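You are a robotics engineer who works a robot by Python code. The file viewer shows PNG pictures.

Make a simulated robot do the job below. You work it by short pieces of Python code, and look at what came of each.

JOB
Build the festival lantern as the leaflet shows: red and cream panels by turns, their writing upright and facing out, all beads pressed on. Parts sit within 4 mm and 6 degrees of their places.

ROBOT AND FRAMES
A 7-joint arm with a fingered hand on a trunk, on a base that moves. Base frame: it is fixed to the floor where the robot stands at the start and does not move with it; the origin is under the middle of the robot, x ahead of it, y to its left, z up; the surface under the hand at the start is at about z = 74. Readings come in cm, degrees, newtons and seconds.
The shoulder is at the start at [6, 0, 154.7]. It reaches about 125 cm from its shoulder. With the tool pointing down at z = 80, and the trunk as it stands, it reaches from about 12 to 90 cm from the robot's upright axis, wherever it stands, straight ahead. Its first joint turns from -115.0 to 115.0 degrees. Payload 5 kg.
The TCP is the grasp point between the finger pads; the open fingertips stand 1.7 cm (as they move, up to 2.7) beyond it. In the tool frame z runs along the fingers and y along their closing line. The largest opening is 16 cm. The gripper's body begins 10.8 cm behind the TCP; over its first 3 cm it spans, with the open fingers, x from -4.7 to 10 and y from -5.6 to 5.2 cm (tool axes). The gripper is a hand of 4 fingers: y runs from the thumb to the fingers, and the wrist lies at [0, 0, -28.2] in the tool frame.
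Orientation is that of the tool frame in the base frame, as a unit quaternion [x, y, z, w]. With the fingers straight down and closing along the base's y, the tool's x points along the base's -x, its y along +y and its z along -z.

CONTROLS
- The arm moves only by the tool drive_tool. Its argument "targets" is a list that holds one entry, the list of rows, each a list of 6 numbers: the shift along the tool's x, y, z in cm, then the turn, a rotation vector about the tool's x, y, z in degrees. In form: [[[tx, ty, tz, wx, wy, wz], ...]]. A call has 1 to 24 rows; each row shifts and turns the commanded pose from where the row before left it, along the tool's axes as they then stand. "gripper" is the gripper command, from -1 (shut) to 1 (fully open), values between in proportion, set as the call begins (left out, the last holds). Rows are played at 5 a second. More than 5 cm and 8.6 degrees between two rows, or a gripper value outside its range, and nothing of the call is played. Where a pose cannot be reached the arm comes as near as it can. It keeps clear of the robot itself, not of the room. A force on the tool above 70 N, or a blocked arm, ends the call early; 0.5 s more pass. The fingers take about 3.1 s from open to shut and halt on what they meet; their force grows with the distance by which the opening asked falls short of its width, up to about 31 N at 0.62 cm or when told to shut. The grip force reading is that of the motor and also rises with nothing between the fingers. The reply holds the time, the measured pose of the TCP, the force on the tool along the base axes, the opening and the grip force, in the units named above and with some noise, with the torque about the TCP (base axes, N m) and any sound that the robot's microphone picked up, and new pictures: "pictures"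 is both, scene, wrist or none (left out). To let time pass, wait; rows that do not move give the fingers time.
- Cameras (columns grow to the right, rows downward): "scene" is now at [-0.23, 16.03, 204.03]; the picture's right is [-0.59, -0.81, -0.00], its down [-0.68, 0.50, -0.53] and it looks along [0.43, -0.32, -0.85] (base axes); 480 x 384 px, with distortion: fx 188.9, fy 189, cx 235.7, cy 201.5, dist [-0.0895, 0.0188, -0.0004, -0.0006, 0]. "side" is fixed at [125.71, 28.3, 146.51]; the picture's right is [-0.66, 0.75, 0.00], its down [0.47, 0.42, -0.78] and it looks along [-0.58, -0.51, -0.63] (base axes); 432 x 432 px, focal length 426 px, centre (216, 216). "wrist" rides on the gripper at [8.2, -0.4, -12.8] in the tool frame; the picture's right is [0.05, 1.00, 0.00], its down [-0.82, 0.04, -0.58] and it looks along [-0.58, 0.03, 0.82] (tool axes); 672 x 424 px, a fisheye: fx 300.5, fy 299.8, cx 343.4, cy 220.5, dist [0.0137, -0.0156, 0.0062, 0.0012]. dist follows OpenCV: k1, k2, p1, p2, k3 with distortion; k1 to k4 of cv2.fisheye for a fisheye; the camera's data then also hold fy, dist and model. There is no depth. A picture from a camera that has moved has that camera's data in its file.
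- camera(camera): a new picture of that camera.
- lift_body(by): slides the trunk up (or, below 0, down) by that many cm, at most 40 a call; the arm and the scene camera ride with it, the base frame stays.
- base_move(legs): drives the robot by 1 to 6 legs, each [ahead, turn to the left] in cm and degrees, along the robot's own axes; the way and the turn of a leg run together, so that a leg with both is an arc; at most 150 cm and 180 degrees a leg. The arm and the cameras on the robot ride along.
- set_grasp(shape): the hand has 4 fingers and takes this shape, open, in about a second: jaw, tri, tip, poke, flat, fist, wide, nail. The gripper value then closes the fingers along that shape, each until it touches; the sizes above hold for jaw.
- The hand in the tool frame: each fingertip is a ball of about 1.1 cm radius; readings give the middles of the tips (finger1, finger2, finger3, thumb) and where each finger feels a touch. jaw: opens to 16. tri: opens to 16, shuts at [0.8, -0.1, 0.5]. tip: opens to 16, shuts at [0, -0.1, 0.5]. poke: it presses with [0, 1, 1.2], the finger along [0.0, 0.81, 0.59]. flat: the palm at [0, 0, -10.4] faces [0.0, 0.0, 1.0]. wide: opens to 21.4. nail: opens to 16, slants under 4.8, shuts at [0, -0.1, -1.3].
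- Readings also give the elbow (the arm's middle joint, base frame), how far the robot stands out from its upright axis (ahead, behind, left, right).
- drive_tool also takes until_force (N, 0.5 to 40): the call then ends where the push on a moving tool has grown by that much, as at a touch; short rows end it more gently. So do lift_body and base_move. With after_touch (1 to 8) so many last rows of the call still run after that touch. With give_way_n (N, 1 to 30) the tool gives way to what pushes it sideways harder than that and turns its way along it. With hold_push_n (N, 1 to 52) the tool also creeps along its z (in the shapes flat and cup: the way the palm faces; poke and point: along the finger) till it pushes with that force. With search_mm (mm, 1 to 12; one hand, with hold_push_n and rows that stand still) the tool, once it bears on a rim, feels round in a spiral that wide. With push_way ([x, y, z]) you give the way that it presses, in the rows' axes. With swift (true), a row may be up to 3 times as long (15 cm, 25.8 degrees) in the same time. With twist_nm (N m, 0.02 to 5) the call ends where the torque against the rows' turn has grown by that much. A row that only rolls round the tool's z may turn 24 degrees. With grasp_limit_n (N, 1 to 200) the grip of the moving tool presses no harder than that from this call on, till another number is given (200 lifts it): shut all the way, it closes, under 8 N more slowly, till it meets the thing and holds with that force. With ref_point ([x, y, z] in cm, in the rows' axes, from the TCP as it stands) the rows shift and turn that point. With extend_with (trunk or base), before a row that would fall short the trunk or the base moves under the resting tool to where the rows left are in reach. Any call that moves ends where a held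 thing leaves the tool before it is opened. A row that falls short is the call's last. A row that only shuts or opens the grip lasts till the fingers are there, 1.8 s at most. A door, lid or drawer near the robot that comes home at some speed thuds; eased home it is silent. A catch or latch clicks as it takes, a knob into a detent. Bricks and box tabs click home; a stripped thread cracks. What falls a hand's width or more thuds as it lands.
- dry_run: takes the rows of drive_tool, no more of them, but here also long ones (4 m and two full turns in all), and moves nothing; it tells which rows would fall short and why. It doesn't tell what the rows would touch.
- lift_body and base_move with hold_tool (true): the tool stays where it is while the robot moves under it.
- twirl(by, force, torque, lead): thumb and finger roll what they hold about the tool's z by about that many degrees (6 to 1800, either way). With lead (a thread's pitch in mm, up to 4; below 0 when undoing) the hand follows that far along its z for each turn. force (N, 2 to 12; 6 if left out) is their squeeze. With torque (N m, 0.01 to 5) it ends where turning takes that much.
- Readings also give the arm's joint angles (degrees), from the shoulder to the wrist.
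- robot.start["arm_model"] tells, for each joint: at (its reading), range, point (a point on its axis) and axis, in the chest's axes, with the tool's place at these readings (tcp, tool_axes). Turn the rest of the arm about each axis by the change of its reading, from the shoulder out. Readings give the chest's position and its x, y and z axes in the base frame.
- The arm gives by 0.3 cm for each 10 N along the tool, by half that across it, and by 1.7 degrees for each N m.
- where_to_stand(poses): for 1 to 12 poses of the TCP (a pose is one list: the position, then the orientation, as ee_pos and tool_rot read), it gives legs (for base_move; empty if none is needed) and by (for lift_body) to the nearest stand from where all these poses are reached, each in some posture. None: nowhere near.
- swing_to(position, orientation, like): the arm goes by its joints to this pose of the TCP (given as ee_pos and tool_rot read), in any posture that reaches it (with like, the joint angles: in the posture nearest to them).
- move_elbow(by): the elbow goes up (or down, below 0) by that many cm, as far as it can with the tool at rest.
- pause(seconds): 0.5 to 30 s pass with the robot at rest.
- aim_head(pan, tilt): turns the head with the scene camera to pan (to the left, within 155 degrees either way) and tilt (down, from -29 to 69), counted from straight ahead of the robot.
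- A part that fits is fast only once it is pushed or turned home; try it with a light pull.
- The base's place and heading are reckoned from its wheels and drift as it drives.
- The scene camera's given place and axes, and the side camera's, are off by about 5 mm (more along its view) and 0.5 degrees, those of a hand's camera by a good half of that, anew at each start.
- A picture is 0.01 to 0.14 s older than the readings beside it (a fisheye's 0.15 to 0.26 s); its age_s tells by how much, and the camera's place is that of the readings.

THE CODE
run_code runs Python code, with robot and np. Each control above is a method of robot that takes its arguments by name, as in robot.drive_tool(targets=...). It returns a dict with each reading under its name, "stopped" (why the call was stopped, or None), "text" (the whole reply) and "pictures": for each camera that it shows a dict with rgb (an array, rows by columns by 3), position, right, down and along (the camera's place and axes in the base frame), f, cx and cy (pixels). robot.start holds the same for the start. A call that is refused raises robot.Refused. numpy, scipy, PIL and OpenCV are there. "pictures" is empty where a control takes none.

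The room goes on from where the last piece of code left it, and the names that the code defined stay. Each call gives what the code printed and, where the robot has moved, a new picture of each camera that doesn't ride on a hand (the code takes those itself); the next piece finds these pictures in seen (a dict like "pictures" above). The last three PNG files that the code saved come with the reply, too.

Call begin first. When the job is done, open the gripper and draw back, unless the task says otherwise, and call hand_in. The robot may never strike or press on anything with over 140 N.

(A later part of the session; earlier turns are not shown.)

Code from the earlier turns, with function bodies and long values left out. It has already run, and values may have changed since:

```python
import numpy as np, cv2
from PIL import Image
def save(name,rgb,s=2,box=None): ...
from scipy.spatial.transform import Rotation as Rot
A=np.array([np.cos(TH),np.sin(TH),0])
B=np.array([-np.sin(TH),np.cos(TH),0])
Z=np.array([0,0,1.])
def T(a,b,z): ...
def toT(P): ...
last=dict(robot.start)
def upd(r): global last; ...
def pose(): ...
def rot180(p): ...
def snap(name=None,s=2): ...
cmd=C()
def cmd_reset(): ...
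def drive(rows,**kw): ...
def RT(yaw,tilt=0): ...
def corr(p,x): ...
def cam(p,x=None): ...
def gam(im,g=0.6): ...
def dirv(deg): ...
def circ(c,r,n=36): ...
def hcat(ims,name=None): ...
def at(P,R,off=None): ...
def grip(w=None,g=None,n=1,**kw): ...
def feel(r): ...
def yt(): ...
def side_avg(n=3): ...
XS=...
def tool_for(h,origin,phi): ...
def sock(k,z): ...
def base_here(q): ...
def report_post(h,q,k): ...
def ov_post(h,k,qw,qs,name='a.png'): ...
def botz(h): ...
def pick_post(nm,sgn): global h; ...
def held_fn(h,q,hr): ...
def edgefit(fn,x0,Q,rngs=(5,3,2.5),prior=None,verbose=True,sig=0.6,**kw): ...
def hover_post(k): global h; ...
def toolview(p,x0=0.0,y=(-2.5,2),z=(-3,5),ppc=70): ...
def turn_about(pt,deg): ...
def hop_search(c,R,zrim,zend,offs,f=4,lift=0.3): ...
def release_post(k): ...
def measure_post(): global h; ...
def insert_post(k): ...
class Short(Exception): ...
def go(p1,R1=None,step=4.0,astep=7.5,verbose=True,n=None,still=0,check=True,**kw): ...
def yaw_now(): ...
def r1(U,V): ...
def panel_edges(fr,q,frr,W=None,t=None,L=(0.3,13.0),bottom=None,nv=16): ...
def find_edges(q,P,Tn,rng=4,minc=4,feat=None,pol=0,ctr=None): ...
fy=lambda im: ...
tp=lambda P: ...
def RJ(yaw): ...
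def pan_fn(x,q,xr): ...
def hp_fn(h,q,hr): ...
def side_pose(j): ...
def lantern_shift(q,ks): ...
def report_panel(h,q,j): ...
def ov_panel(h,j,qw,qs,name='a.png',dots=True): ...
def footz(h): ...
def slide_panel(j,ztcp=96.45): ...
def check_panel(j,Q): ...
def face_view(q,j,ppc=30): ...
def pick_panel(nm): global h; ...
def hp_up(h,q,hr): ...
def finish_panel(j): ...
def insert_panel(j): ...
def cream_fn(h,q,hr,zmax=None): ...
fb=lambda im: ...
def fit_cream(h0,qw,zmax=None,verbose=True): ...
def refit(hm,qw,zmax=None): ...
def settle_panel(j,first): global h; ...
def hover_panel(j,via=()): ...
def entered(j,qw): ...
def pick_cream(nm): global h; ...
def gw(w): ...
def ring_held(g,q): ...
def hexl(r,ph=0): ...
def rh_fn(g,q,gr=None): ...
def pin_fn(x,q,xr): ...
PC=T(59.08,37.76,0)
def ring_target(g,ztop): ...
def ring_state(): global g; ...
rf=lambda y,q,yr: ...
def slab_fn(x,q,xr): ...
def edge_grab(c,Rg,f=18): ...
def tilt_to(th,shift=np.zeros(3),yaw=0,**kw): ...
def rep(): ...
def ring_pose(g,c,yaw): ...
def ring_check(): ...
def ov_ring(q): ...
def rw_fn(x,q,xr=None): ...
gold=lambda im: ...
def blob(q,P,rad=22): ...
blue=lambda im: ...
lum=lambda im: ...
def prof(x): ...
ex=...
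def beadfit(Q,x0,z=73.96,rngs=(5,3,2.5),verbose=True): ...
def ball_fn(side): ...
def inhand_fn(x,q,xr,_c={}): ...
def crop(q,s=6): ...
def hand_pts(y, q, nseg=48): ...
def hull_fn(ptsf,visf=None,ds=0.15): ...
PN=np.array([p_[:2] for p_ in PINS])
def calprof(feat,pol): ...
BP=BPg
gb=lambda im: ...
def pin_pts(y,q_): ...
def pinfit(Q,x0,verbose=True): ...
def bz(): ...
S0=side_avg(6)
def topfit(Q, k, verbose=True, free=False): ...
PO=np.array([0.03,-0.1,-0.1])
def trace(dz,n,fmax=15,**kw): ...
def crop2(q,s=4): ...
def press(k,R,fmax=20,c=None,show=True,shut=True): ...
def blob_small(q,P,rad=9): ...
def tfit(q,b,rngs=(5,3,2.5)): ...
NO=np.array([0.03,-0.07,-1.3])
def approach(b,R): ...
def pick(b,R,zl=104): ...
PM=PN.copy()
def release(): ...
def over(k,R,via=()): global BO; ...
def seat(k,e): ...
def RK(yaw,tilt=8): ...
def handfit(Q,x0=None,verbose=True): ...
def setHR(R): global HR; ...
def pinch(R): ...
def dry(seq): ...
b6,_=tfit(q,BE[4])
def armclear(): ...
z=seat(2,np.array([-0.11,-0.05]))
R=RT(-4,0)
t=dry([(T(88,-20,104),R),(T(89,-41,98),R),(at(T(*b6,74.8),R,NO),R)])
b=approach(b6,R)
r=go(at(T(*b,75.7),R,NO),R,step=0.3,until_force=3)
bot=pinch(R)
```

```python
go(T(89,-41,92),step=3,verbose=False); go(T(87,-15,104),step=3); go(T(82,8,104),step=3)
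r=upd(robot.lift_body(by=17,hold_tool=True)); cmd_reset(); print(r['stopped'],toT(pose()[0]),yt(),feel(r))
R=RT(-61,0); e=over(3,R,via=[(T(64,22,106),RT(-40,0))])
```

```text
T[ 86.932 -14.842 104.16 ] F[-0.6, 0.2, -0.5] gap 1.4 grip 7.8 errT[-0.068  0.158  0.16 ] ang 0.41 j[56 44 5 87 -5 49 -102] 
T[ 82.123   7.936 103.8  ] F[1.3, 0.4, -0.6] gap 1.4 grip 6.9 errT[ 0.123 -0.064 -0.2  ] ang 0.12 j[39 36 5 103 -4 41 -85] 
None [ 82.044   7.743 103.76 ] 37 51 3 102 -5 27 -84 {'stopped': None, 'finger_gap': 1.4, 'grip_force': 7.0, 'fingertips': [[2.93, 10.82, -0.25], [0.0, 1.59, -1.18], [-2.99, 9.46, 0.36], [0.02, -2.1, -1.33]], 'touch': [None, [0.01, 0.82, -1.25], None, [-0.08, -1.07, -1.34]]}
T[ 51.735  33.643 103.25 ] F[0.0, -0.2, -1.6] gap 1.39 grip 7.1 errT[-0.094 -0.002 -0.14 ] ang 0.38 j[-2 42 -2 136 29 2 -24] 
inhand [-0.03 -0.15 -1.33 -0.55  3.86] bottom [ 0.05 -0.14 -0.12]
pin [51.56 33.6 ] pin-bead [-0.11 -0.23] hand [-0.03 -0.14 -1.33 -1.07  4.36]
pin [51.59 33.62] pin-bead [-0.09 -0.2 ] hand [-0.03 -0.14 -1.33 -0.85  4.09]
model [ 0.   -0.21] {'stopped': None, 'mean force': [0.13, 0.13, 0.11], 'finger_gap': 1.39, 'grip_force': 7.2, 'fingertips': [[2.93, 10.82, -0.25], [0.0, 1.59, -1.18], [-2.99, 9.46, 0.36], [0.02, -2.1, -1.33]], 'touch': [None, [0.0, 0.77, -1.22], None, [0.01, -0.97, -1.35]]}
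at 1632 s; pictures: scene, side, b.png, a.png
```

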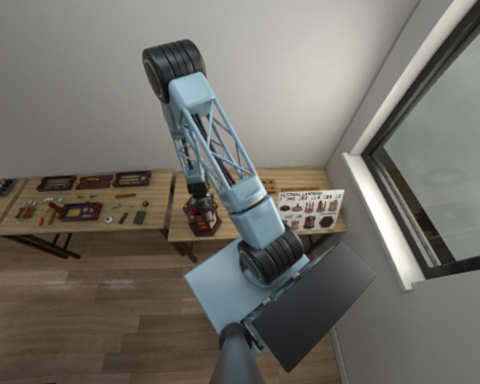

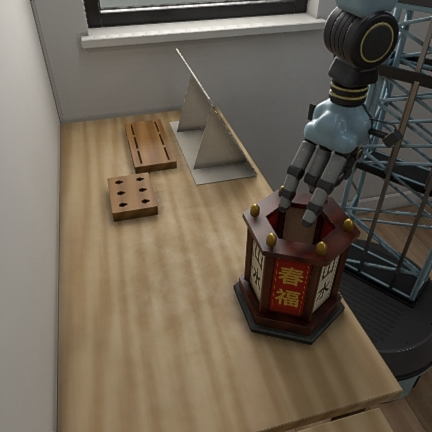

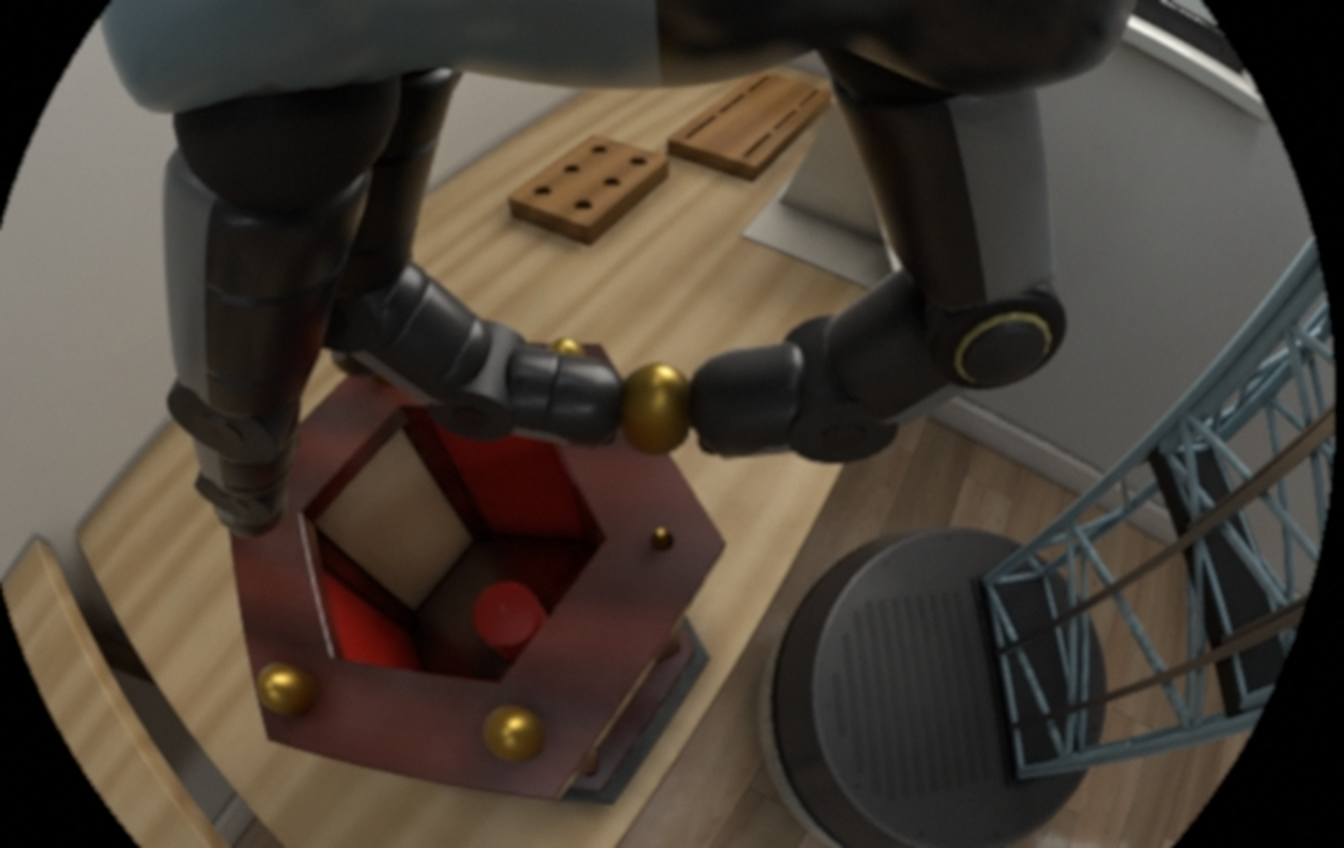

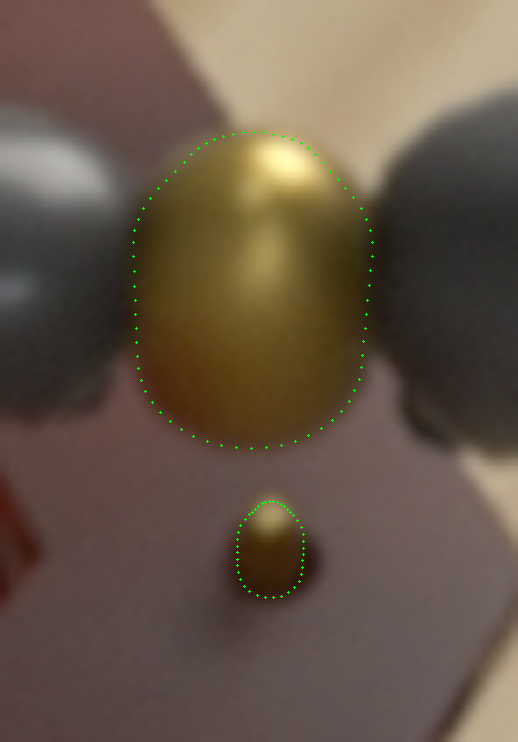

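```python
z=seat(3,e*0.9)
if z[2]<96.15:
    release(); qq=press(3,R,c=PM[3]); hcat([crop2(qq)],'c.png')
    go(cmd.p*[1,1,0]+Z*104,verbose=False); grip(w=3.0,n=2); q=cam(snap('b.png'))
```

```text
inhand [-0.08 -0.14 -1.33 -0.02 -0.5 ] bottom [-0.09 -0.14 -0.11]
bottom [51.817 33.47  95.921] {'stopped': None, 'mean force': [0.14, 0.27, 0.53], 'finger_gap': 1.39, 'grip_force': 6.8, 'fingertips': [[2.93, 10.82, -0.25], [0.0, 1.59, -1.18], [-2.99, 9.46, 0.36], [0.02, -2.1, -1.33]], 'touch': [None, [-0.06, 0.82, -1.13], None, [0.06, -0.99, -1.24]]}
T[51.879 33.641 98.02 ] F[-0.5, 0.0, 1.7] gap 0.0 grip 25.2 errT[0.134 0.004 0.464] ang 0.12 j[1 49 2 134 28 -3 -24] STOP stopped in row 10: the force on the tool changed by as much as was ask
press 3 touch z 98.02 [(97.97, 5.1), (98.03, 9.0), (97.99, 12.2), (97.98, 17.0), (97.93, 20.0)] F [-0.12, -0.06, 19.79]
at 1659 s; pictures: scene, side, a.png, c.png, b.png
```

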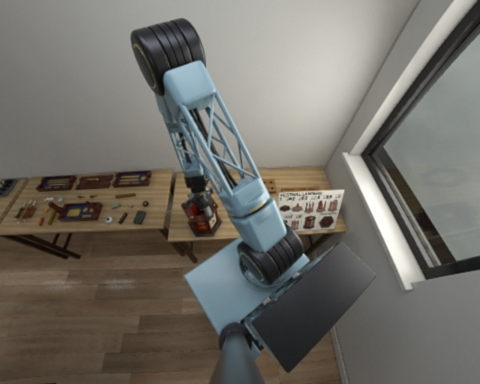

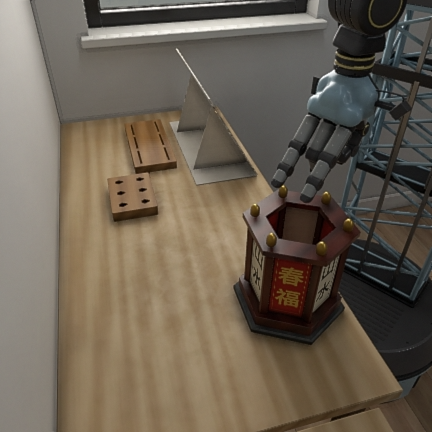

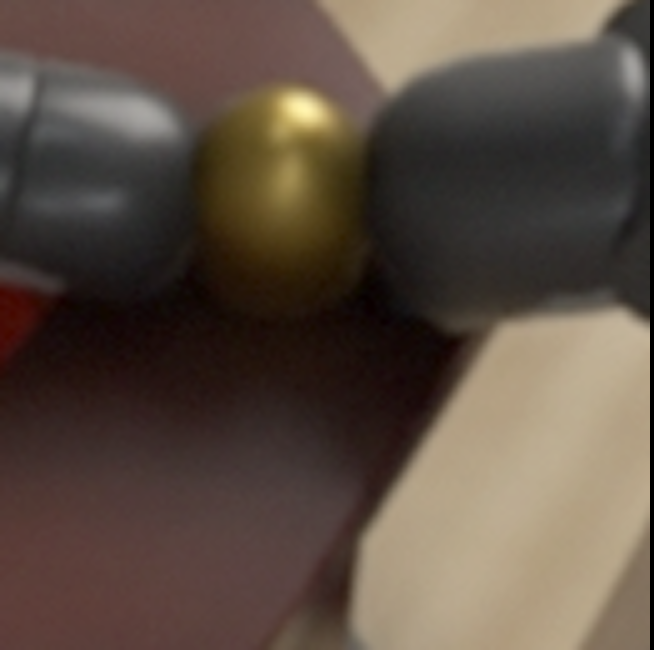

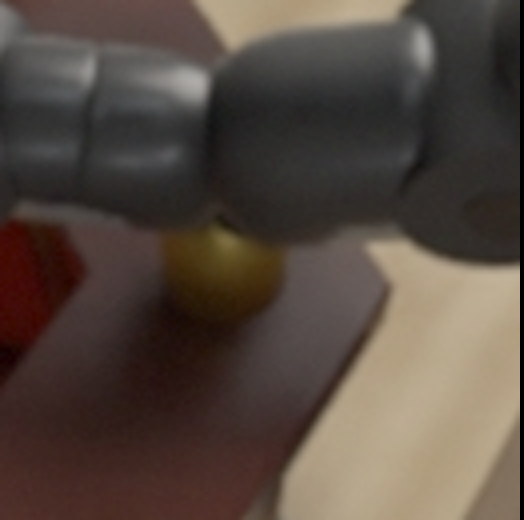

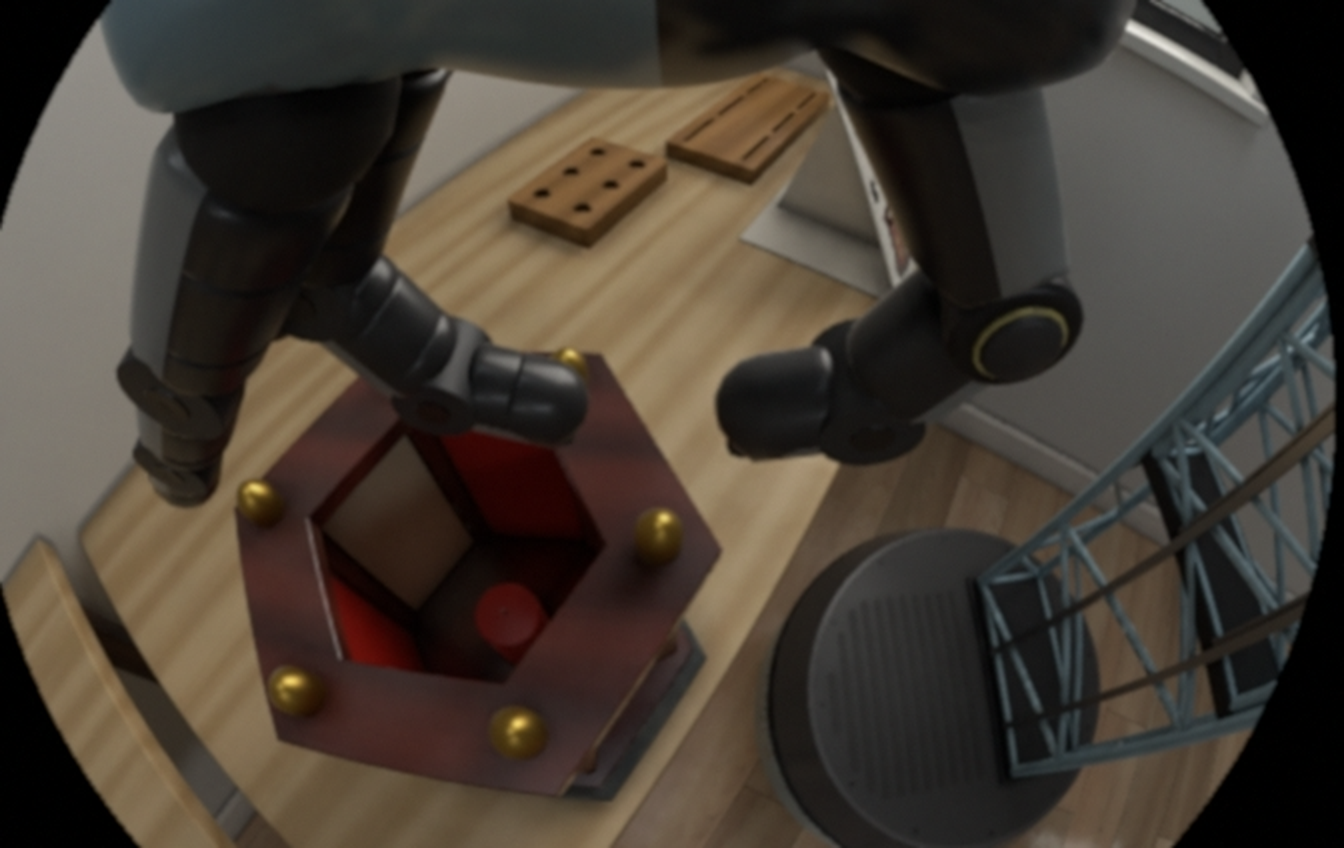

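```python
def pulltest(k,R):
    grip(w=3.0,n=1)
    go(at(T(*PM[k],99.3),R,BO0),R,step=2,verbose=False); upd(robot.pause(seconds=0.6))
    qf=cam(snap()); x,f=topfit([qf],k,verbose=False); c=(x[:2]+PM[k])/2
    r=go(at(T(*c,96.03),R,BO0),R,step=0.3,until_force=3,verbose=False)
    r=grip(w=0.4,n=3,grasp_limit_n=7); r=upd(robot.pause(seconds=0.8)); F0=r['mean force']; g0=r['finger_gap']
    qh=cam(snap()); log=[]; n=0
    for i in range(7):
        r=drive([[0,0,-0.08,0,0,0]]+[[0]*6]*4); n+=1; log.append((r['mean force'][2],r['finger_gap']))
        if r['mean force'][2]<-1.6: break
    qi=cam(snap()); print('bead',k,'start',F0,g0,'pull',log,'end',last['mean force'])
    drive([[0,0,0.08,0,0,0]]*(n-1) if n>1 else [[0]*6]); release()
    return hcat([crop2(qh,3),crop2(qi,3)])
BO0=np.array([0.03,-0.12,-0.11])
R=RT(-61,0); im=pulltest(3,R); qq=press(3,R,c=PM[3]); hcat([im,crop2(qq,3)],'a.png')
```

```text
bead 3 start [0.13, -0.16, 0.21] 1.3 pull [(-0.38, 1.25), (-0.97, 1.24), (-1.14, 1.24), (-2.47, 1.24)] end [0.16, -0.04, -2.84]
T[51.76 33.66 98.09] F[-0.4, -0.3, 0.1] gap 0.0 grip 25.0 errT[0.047 0.045 0.535] ang 0.12 j[1 49 2 134 26 -3 -22] STOP stopped in row 10: the force on the tool changed by as much as was ask
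press 3 touch z 98.09 [(98.05, 3.4), (98.16, 6.8), (97.94, 11.5), (97.92, 15.3), (97.92, 19.2), (97.78, 23.1)] F [-0.23, -0.3, 22.88]
at 1692 s; pictures: scene, side, a.png
```

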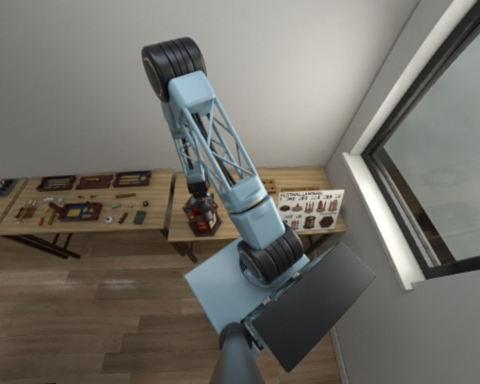

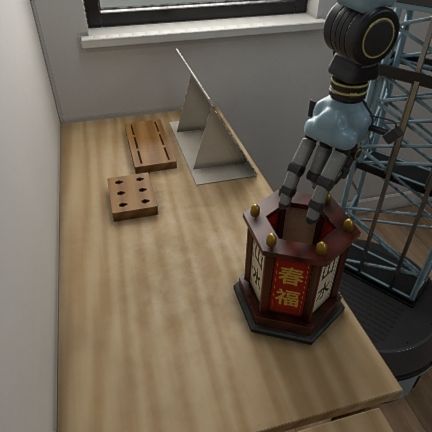

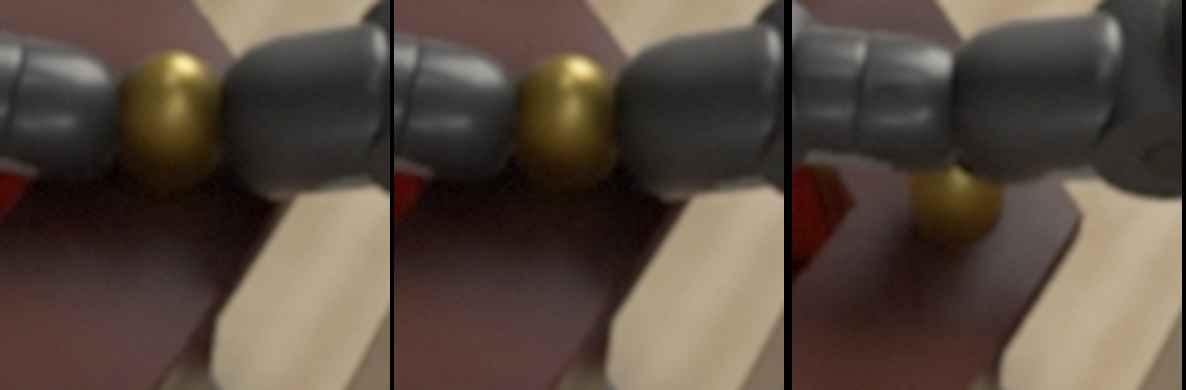

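```python
ims=[]
for k,yaw in [(0,-61),(5,-121),(4,-1)]:
    go(cmd.p*[1,1,0]+Z*104,verbose=False); R=RT(yaw,0)
    go(T(*PM[k],104),R,verbose=False)
    im=pulltest(k,R); qq=press(k,R,c=PM[k]); ims.append(hcat([im,crop2(qq,3)]))
Image.fromarray(np.vstack(ims)).save('a.png')
```

```text
bead 0 start [0.22, 0.1, 0.08] 1.34 pull [(0.04, 1.33), (-0.58, 1.16), (-0.79, 1.15), (-0.84, 1.16), (-2.4, 1.18)] end [0.09, 0.36, -2.79]
T[66.571 42.183 98.13 ] F[-0.1, -0.3, 0.6] gap 0.0 grip 24.9 errT[-0.004  0.179  0.598] ang 0.31 j[-7 54 -9 110 24 18 -18] STOP stopped in row 10: the force on the tool changed by as much as was ask
press 0 touch z 98.13 [(98.11, 2.9), (98.08, 5.3), (98.06, 10.5), (97.98, 14.9), (97.95, 17.7), (97.71, 21.2)] F [-0.38, 0.17, 20.25]
bead 5 start [-0.37, 0.98, 2.38] 1.64 pull [(0.79, 1.52), (-1.25, 1.51), (-1.52, 1.51), (-2.51, 1.45)] end [-0.36, 0.55, -2.46]
T[66.606 33.349 98.1  ] F[0.5, 0.4, 1.3] gap 0.0 grip 25.7 errT[ 0.051 -0.031  0.552] ang 0.27 j[-5 53 -15 116 48 17 13] STOP stopped in row 8: the force on the tool changed by as much as was aske
press 5 touch z 98.1 [(98.05, 5.2), (98.06, 5.8), (98.05, 10.5), (97.91, 13.6), (97.92, 18.5), (97.9, 21.7)] F [0.0, 0.37, 21.38]
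bead 4 start [-0.16, -0.03, -0.14] 1.32 pull [(0.02, 1.32), (-0.87, 1.28), (-2.42, 1.28)] end [-0.05, 0.65, -2.6]
T[58.968 29.367 98.06 ] F[0.6, -0.4, 1.7] gap 0.01 grip 24.5 errT[ 0.029 -0.013  0.517] ang 0.25 j[9 50 1 128 -10 2 -55] STOP stopped in row 11: the force on the tool changed by as much as was ask
press 4 touch z 98.06 [(98.02, 6.0), (98.04, 8.9), (98.01, 11.7), (97.83, 16.9), (97.78, 20.5)] F [0.21, -0.69, 19.66]
at 1803 s; pictures: scene, side, a.png
```

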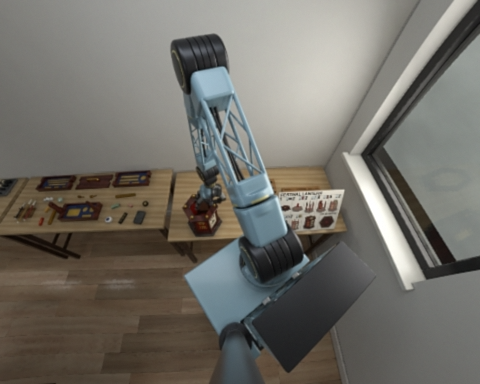

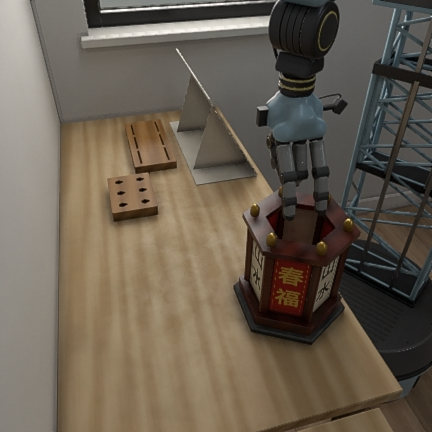

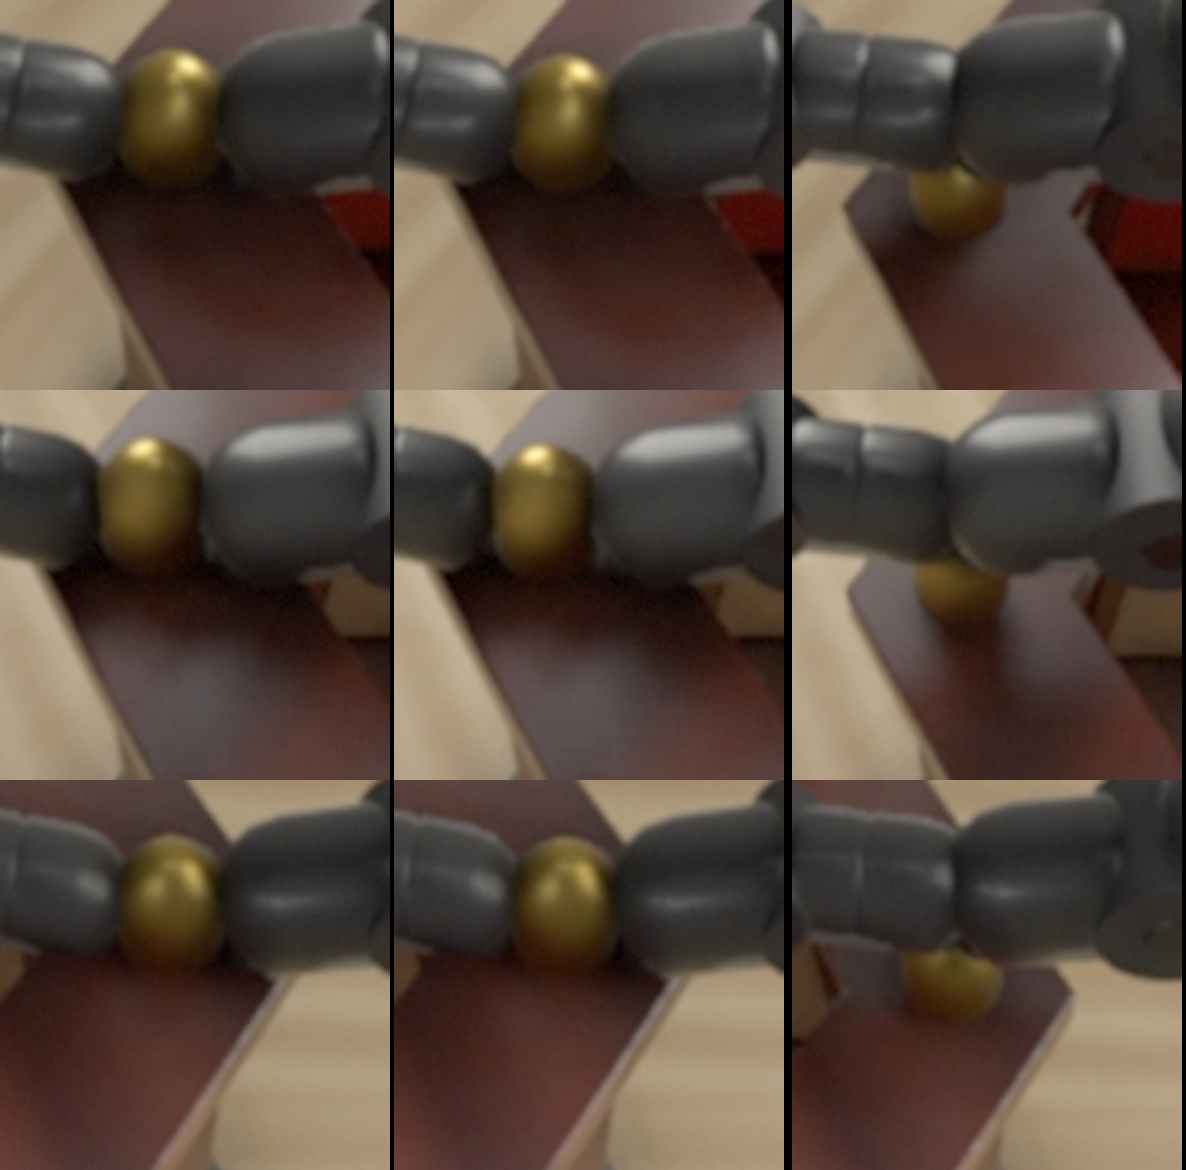

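```python
ims=[]
for k,yaw in [(1,-1),(2,59)]:
    go(cmd.p*[1,1,0]+Z*104,verbose=False); R=RT(yaw,0)
    go(T(*PM[k],104),R,verbose=False)
    im=pulltest(k,R); qq=press(k,R,c=PM[k]); ims.append(hcat([im,crop2(qq,3)]))
Image.fromarray(np.vstack(ims)).save('a.png')
go(cmd.p*[1,1,0]+Z*106,verbose=False); grip(g=1,n=3)
```

```text
bead 1 start [-0.56, -0.51, 2.21] 1.68 pull [(0.87, 1.63), (-1.66, 1.62)] end [-0.48, -0.2, -1.01]
T[59.108 46.466 98.12 ] F[-0.5, -0.6, 2.0] gap 0.01 grip 20.0 errT[-0.066  0.151  0.585] ang 0.25 j[-6 52 2 116 -6 13 -43] STOP stopped in row 9: the force on the tool changed by as much as was aske
press 1 touch z 98.12 [(98.07, 5.6), (98.07, 8.8), (98.05, 10.7), (97.88, 15.3), (97.81, 20.4)] F [-0.04, 0.17, 20.47]
bead 2 start [-0.16, 0.06, 0.1] 1.28 pull [(0.12, 1.3), (-0.6, 1.25), (-0.64, 1.25), (-2.24, 1.24)] end [-0.44, 0.1, -2.41]
T[51.693 41.819 98.09 ] F[0.8, -0.3, 2.6] gap 0.0 grip 11.3 errT[ 0.004 -0.211  0.521] ang 0.32 j[-7 50 3 127 -36 4 -72] STOP stopped in row 10: the force on the tool changed by as much as was ask
press 2 touch z 98.09 [(98.07, 4.7), (98.03, 8.7), (98.05, 11.8), (98.02, 14.9), (97.87, 17.8), (97.76, 22.3)] F [-0.25, -0.38, 22.11]
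at 1877 s; pictures: scene, side, a.png
```

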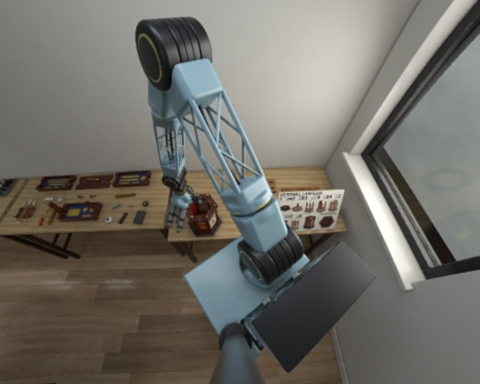

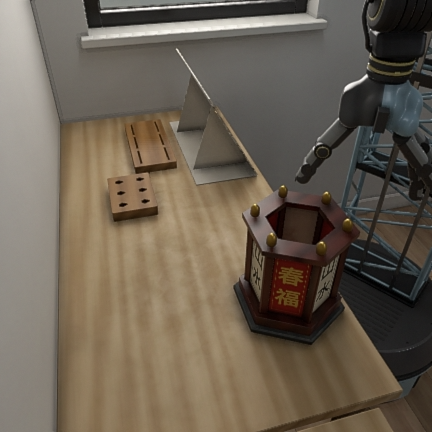

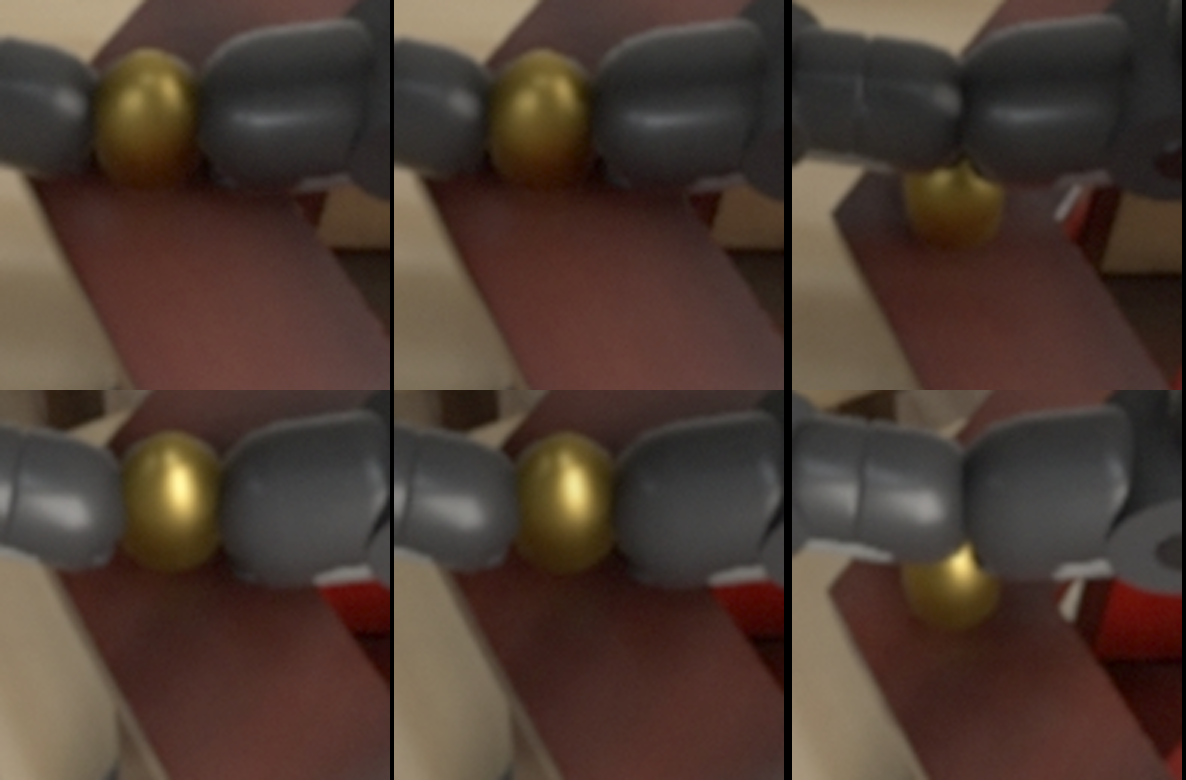

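```python
C=T(PC[0],PC[1],0); FV=[]
for h,d,z,t in [(80,17,103,28),(20,12,105,15),(-40,14,105,20),(-100,17,103,28),(-160,17,103,25)]:
    go(C-dirv(h)*d+Z*z,RT(h,t)); FV.append(cam(snap()))
ims=[cv2.resize(gam(rot180(q_),0.75)[150:424,170:520],None,fx=1.5,fy=1.5,interpolation=cv2.INTER_CUBIC) for q_ in FV]
Image.fromarray(np.vstack([hcat(ims[:3]),hcat(ims[3:]+[ims[0]*0])])).save('a.png')
for k in range(6):
    def pts(y,q_):
        Rb=Rot.from_rotvec(np.radians(A*y[3]+B*y[4])); c=T(y[0],y[1],y[2])
        return c+Rb.apply(np.vstack([circ(np.array([0,0,h]),r_,48)[0] for r_,h in BP]))
    f=hull_fn(pts); x=edgefit(f,[*PM[k],95.95,0,0],FV,rngs=(4,3,2.5),feat=gb,pol=-1,minc=2,verbose=False)
    print(k,x.round(2),'vs nominal',(x[:2]-PN[k]).round(2))
```

```text
T[ 67.298 -16.751 103.18 ] F[0.6, 0.7, -0.6] gap 15.94 grip 0.0 errT[0.134 0.01  0.18 ] ang 0.33 j[59 55 -17 105 -127 -51 -73] 
T[ 58.856  -4.107 104.91 ] F[-0.1, 0.3, -0.3] gap 15.94 grip 0.1 errT[ 0.016  0.016 -0.09 ] ang 0.43 j[46 41 -13 140 -57 -22 -75] 
T[ 59.344   8.752 104.89 ] F[-0.2, 0.3, -0.7] gap 15.94 grip 0.1 errT[-0.047 -0.228 -0.11 ] ang 0.28 j[9 43 -17 144 13 -19 -50] 
T[ 72.767  16.755 103.12 ] F[-0.3, -0.3, 0.6] gap 15.94 grip 0.0 errT[-0.301  0.032  0.12 ] ang 0.06 j[-25 71 -53 107 41 42 -2] 
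T[ 86.035   5.939 102.96 ] F[-0.2, -0.1, 1.5] gap 15.94 grip 0.1 errT[-0.056  0.144 -0.04 ] ang 0.11 j[4 81 -58 73 49 78 41] 
0 [65.97 42.37 96.48 39.31 37.6 ] vs nominal [-0.49  0.46]
1 [ 59.73  45.59  96.09 -22.27 -19.23] vs nominal [ 0.6  -0.64]
2 [51.65 42.29 96.31 27.13 23.95] vs nominal [-0.14  0.23]
3 [51.52 34.05 96.58 35.06 29.13] vs nominal [-0.17  0.44]
4 [58.99 29.28 96.04  5.78 10.27] vs nominal [-0.03 -0.04]
5 [66.59 33.41 96.29 17.53  3.94] vs nominal [ 0.21 -0.03]
at 1892 s; pictures: scene, side, a.png
```

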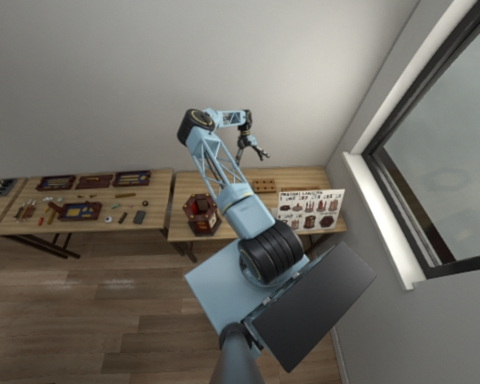

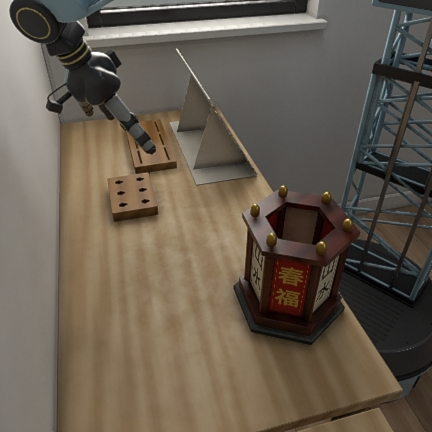

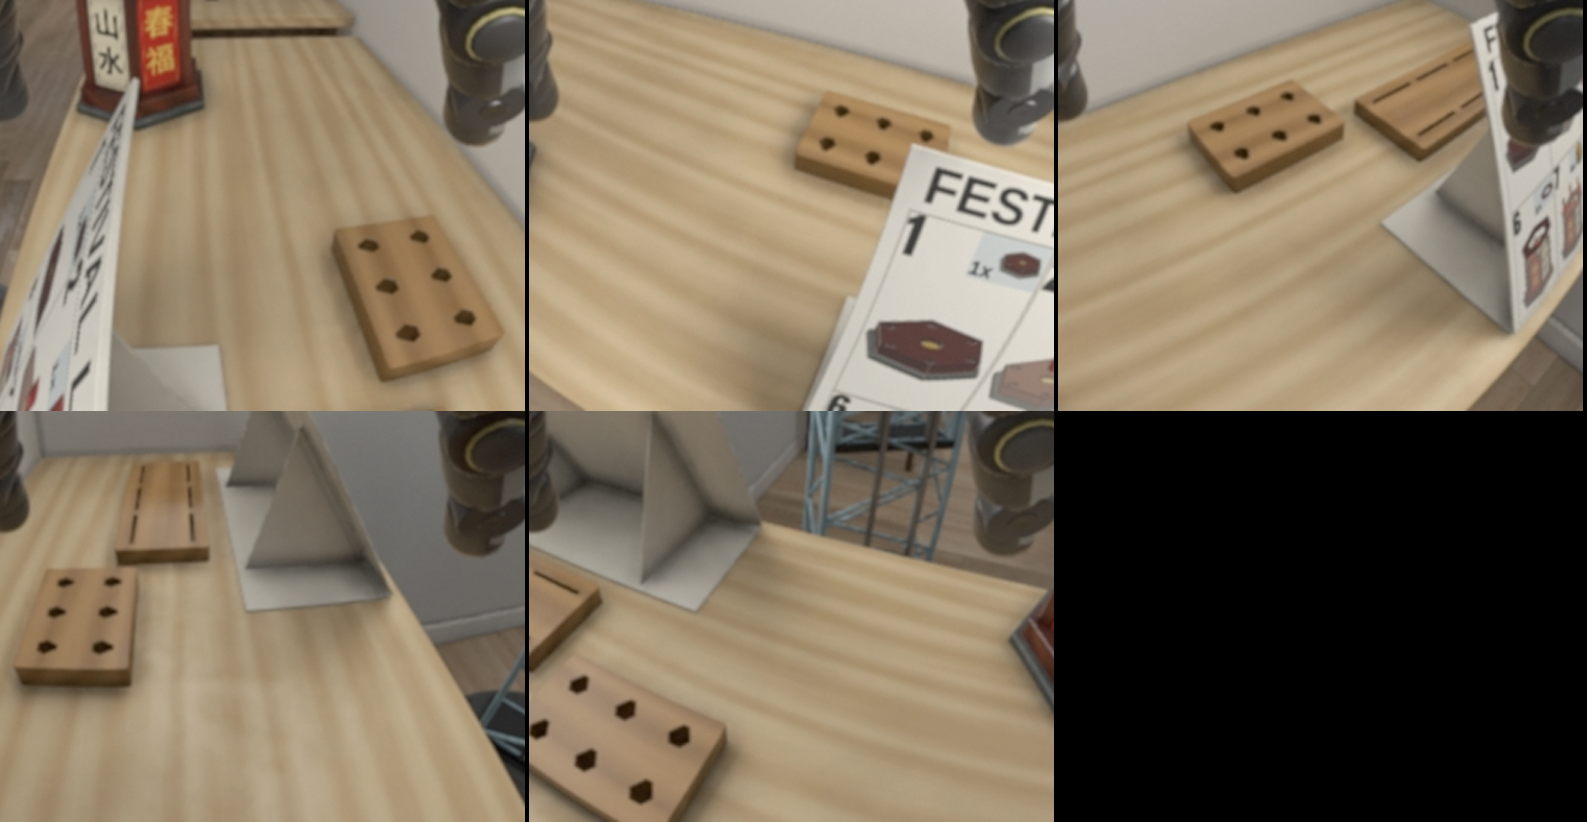

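```python
r=upd(robot.pause(seconds=0.6)); print(r['mean force'],toT(np.array(r['elbow'])),toT(pose()[0]+pose()[1].apply([0,0,-28.2])))
go(T(78,14,110),RT(-140,8)); 
r=upd(robot.move_elbow(by=20)); cmd_reset(); print(yt())
C=T(59.05,37.76,0)
go(C-dirv(-150)*16+Z*105,RT(-150,22)); FV=[cam(snap())]
S1=corr(side_avg(6),XS)
a0=S0['rgb'].astype(np.float32).mean(2); a1=S1['rgb'].astype(np.float32).mean(2)
for nm,(x0,y0,x1,y1) in {'leaflet':(165,40,255,186),'post rack':(103,170,162,224),'panel rack':(120,115,180,172),'lantern base':(230,280,348,348)}.items():
    w=cv2.createHanningWindow((x1-x0,y1-y0),cv2.CV_32F); print(nm,np.round(cv2.phaseCorrelate(a0[y0:y1,x0:x1].copy(),a1[y0:y1,x0:x1].copy(),w)[0],2))
save('a.png',gam(rot180(FV[0]),0.75),2)
```

```text
[0.24, -0.07, 0.15] [ 60.996  31.542 148.43 ] [ 97.243  10.129 128.51 ]
T[ 78.05   14.008 109.76 ] F[0.6, 0.4, -0.3] gap 15.94 grip 0.1 errT[ 0.05   0.008 -0.24 ] ang 0.20 j[-12 63 -56 105 57 55 12] 
20 45 -10 105 4 37 52
T[ 72.749  46.109 105.28 ] F[-0.4, -1.0, 0.4] gap 15.94 grip 0.1 errT[-0.157  0.349  0.28 ] ang 0.46 j[-6 60 -10 81 10 61 85] 
leaflet [-20.58  36.79]
post rack [ 0.01 -0.02]
panel rack [-0.01 -0.03]
lantern base [-0.16 -0.06]
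at 1899 s; pictures: scene, side, a.png
```

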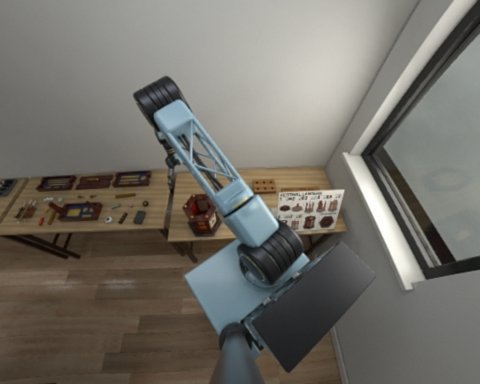

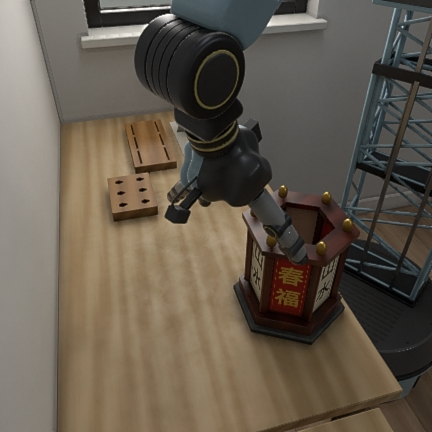

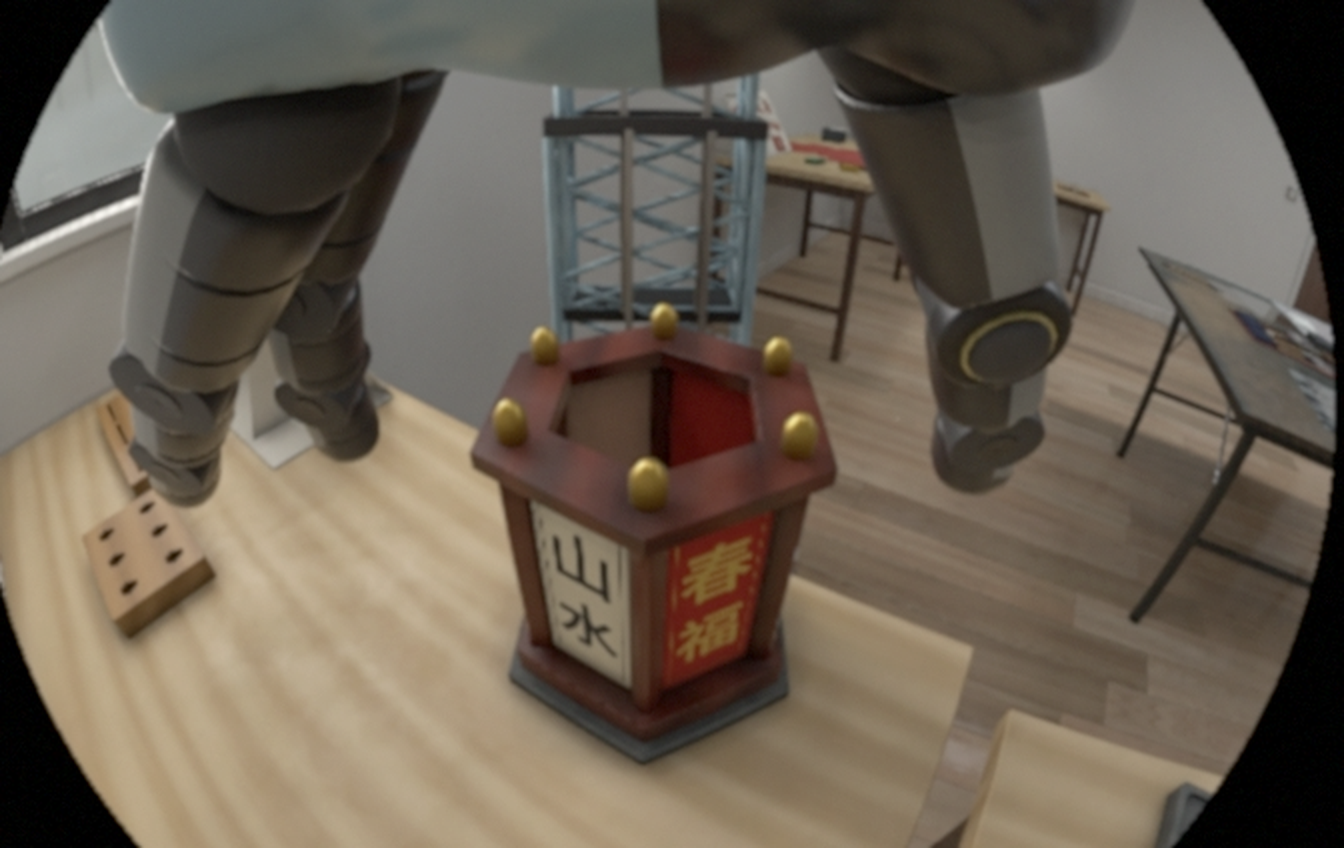

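```python
for h,d,z,t in [(-85,16,105,22),(-25,12,106,10),(35,13,106,12),(90,16,105,25)]:
    go(C-dirv(h)*d+Z*z,RT(h,t)); FV.append(cam(snap()))
ims=[cv2.resize(gam(rot180(q_),0.75)[130:424,190:480],None,fx=1.8,fy=1.8,interpolation=cv2.INTER_CUBIC) for q_ in FV]
go(T(78,15,115),RT(30,0))
S1=corr(side_avg(6),XS); a1=S1['rgb'].astype(np.float32).mean(2)
ex=cv2.resize(gam(S1['rgb'],0.75)[175:351,215:389],(ims[0].shape[1],ims[0].shape[0]),interpolation=cv2.INTER_CUBIC)
Image.fromarray(np.vstack([hcat(ims[:3]),hcat(ims[3:]+[ex])])).save('a.png')
for nm,(x0,y0,x1,y1) in {'leaflet':(185,120,255,186),'post rack':(103,170,162,224),'lantern base':(230,280,348,348)}.items():
    w=cv2.createHanningWindow((x1-x0,y1-y0),cv2.CV_32F); print(nm,np.round(cv2.phaseCorrelate(a0[y0:y1,x0:x1].copy(),a1[y0:y1,x0:x1].copy(),w)[0],2))
for k in range(6):
    def pts(y,q_):
        Rb=Rot.from_rotvec(np.radians(A*y[3]+B*y[4])); c=T(y[0],y[1],y[2])
        return c+Rb.apply(np.vstack([circ(np.array([0,0,h]),r_,48)[0] for r_,h in BP]))
    f=hull_fn(pts); x=edgefit(f,[*PM[k],95.95,0,0],FV,rngs=(4,3,2.5),feat=gb,pol=-1,minc=2,verbose=False)
    print(k,x.round(2),'vs nominal',(x[:2]-PN[k]).round(2))
```

```text
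T[ 57.736  53.53  105.   ] F[-0.6, -0.4, -0.2] gap 15.94 grip 0.0 errT[ 0.08  -0.169  0.   ] ang 0.31 j[-24 52 -5 100 -15 45 60] 
T[ 48.348  42.576 105.92 ] F[0.1, 0.5, 0.1] gap 15.94 grip 0.1 errT[ 0.174 -0.255 -0.08 ] ang 0.21 j[-27 40 -9 135 -45 6 32] 
T[ 48.466  33.725 105.95 ] F[-0.9, 0.4, 0.2] gap 15.94 grip 0.1 errT[ 0.064  3.422 -0.05 ] ang 16.27 j[-45 48 -42 146 -57 -30 -4] 
Traceback (most recent call last):
  File "code155", line 2, in <module>
    go(C-dirv(h)*d+Z*z,RT(h,t)); FV.append(cam(snap()))
    ~~^^^^^^^^^^^^^^^^^^^^^^^^^
  File "code51", line 15, in go
    if check and (bad or (r['stopped'] and 'until_force' not in kw)): raise Short('fell short')
                                                                      ^^^^^^^^^^^^^^^^^^^^^^^^^
Short: fell short
at 1907 s; pictures: scene, side
```

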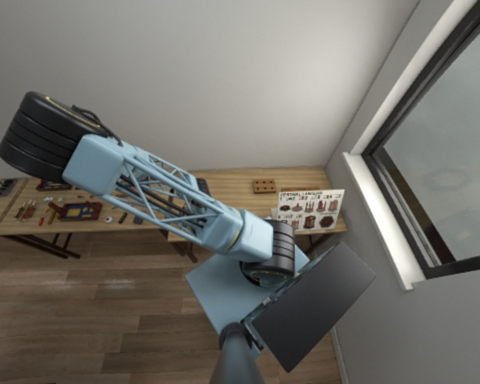

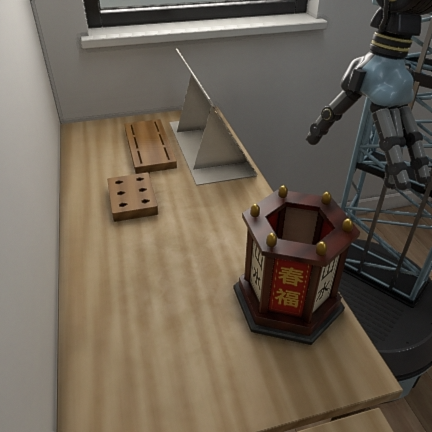

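```python
cmd_reset(); FV.append(cam(snap()))
go(T(62,28,110),RT(25,0))
r=upd(robot.move_elbow(by=15)); cmd_reset(); print(yt())
go(C-dirv(85)*15+Z*106,RT(85,20)); FV.append(cam(snap()))
ims=[cv2.resize(gam(rot180(q_),0.75)[130:424,190:480],None,fx=1.8,fy=1.8,interpolation=cv2.INTER_CUBIC) for q_ in FV]
go(T(80,20,122),RT(30,0))
S1=corr(side_avg(6),XS); a1=S1['rgb'].astype(np.float32).mean(2)
ex=cv2.resize(gam(S1['rgb'],0.75)[175:351,215:389],(ims[0].shape[1],ims[0].shape[0]),interpolation=cv2.INTER_CUBIC)
Image.fromarray(np.vstack([hcat(ims[:3]),hcat(ims[3:]+[ex])])).save('a.png')
for nm,(x0,y0,x1,y1) in {'leaflet':(185,100,255,186),'post rack':(103,170,162,224),'lantern base':(230,280,348,348)}.items():
    w=cv2.createHanningWindow((x1-x0,y1-y0),cv2.CV_32F); print(nm,np.round(cv2.phaseCorrelate(a0[y0:y1,x0:x1].copy(),a1[y0:y1,x0:x1].copy(),w)[0],2))
for k in range(6):
    def pts(y,q_):
        Rb=Rot.from_rotvec(np.radians(A*y[3]+B*y[4])); c=T(y[0],y[1],y[2])
        return c+Rb.apply(np.vstack([circ(np.array([0,0,h]),r_,48)[0] for r_,h in BP]))
    f=hull_fn(pts); x=edgefit(f,[*PM[k],95.95,0,0],FV,rngs=(4,3,2.5),feat=gb,pol=-1,minc=2,verbose=False)
    print(k,x.round(2),'vs nominal',(x[:2]-PN[k]).round(2))
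```

```text
T[ 62.14   27.989 110.   ] F[-0.5, 0.2, 0.3] gap 15.94 grip 0.1 errT[ 0.14  -0.011  0.   ] ang 0.26 j[-29 48 -49 129 -110 -37 25] 
-3 37 -17 129 -146 -19 54
T[ 57.536  22.789 106.16 ] F[-1.0, 0.8, -0.3] gap 15.94 grip 0.1 errT[-0.206 -0.028  0.16 ] ang 0.29 j[56 45 30 139 -152 1 -25] 
T[ 79.953  19.997 121.91 ] F[-0.6, 0.1, 0.0] gap 15.94 grip 0.0 errT[-0.047 -0.003 -0.09 ] ang 0.19 j[-3 39 -37 106 -148 -46 43] 
leaflet [ 0.03 -0.01]
post rack [-0.03 -0.  ]
lantern base [-0.16 -0.07]
0 [66.53 41.88 96.03  4.51 -7.87] vs nominal [ 0.08 -0.04]
1 [59.2  46.23 96.03  5.09 -2.88] vs nominal [0.06 0.01]
2 [51.87 42.03 96.03  1.73  0.47] vs nominal [ 0.08 -0.04]
3 [51.67 33.6  96.06  3.13 -0.95] vs nominal [-0.02 -0.01]
4 [58.94 29.25 96.03  1.42 -2.85] vs nominal [-0.08 -0.07]
5 [66.39 33.38 96.04  3.4  -6.84] vs nominal [-0.   -0.06]
at 1916 s; pictures: scene, side, a.png
```

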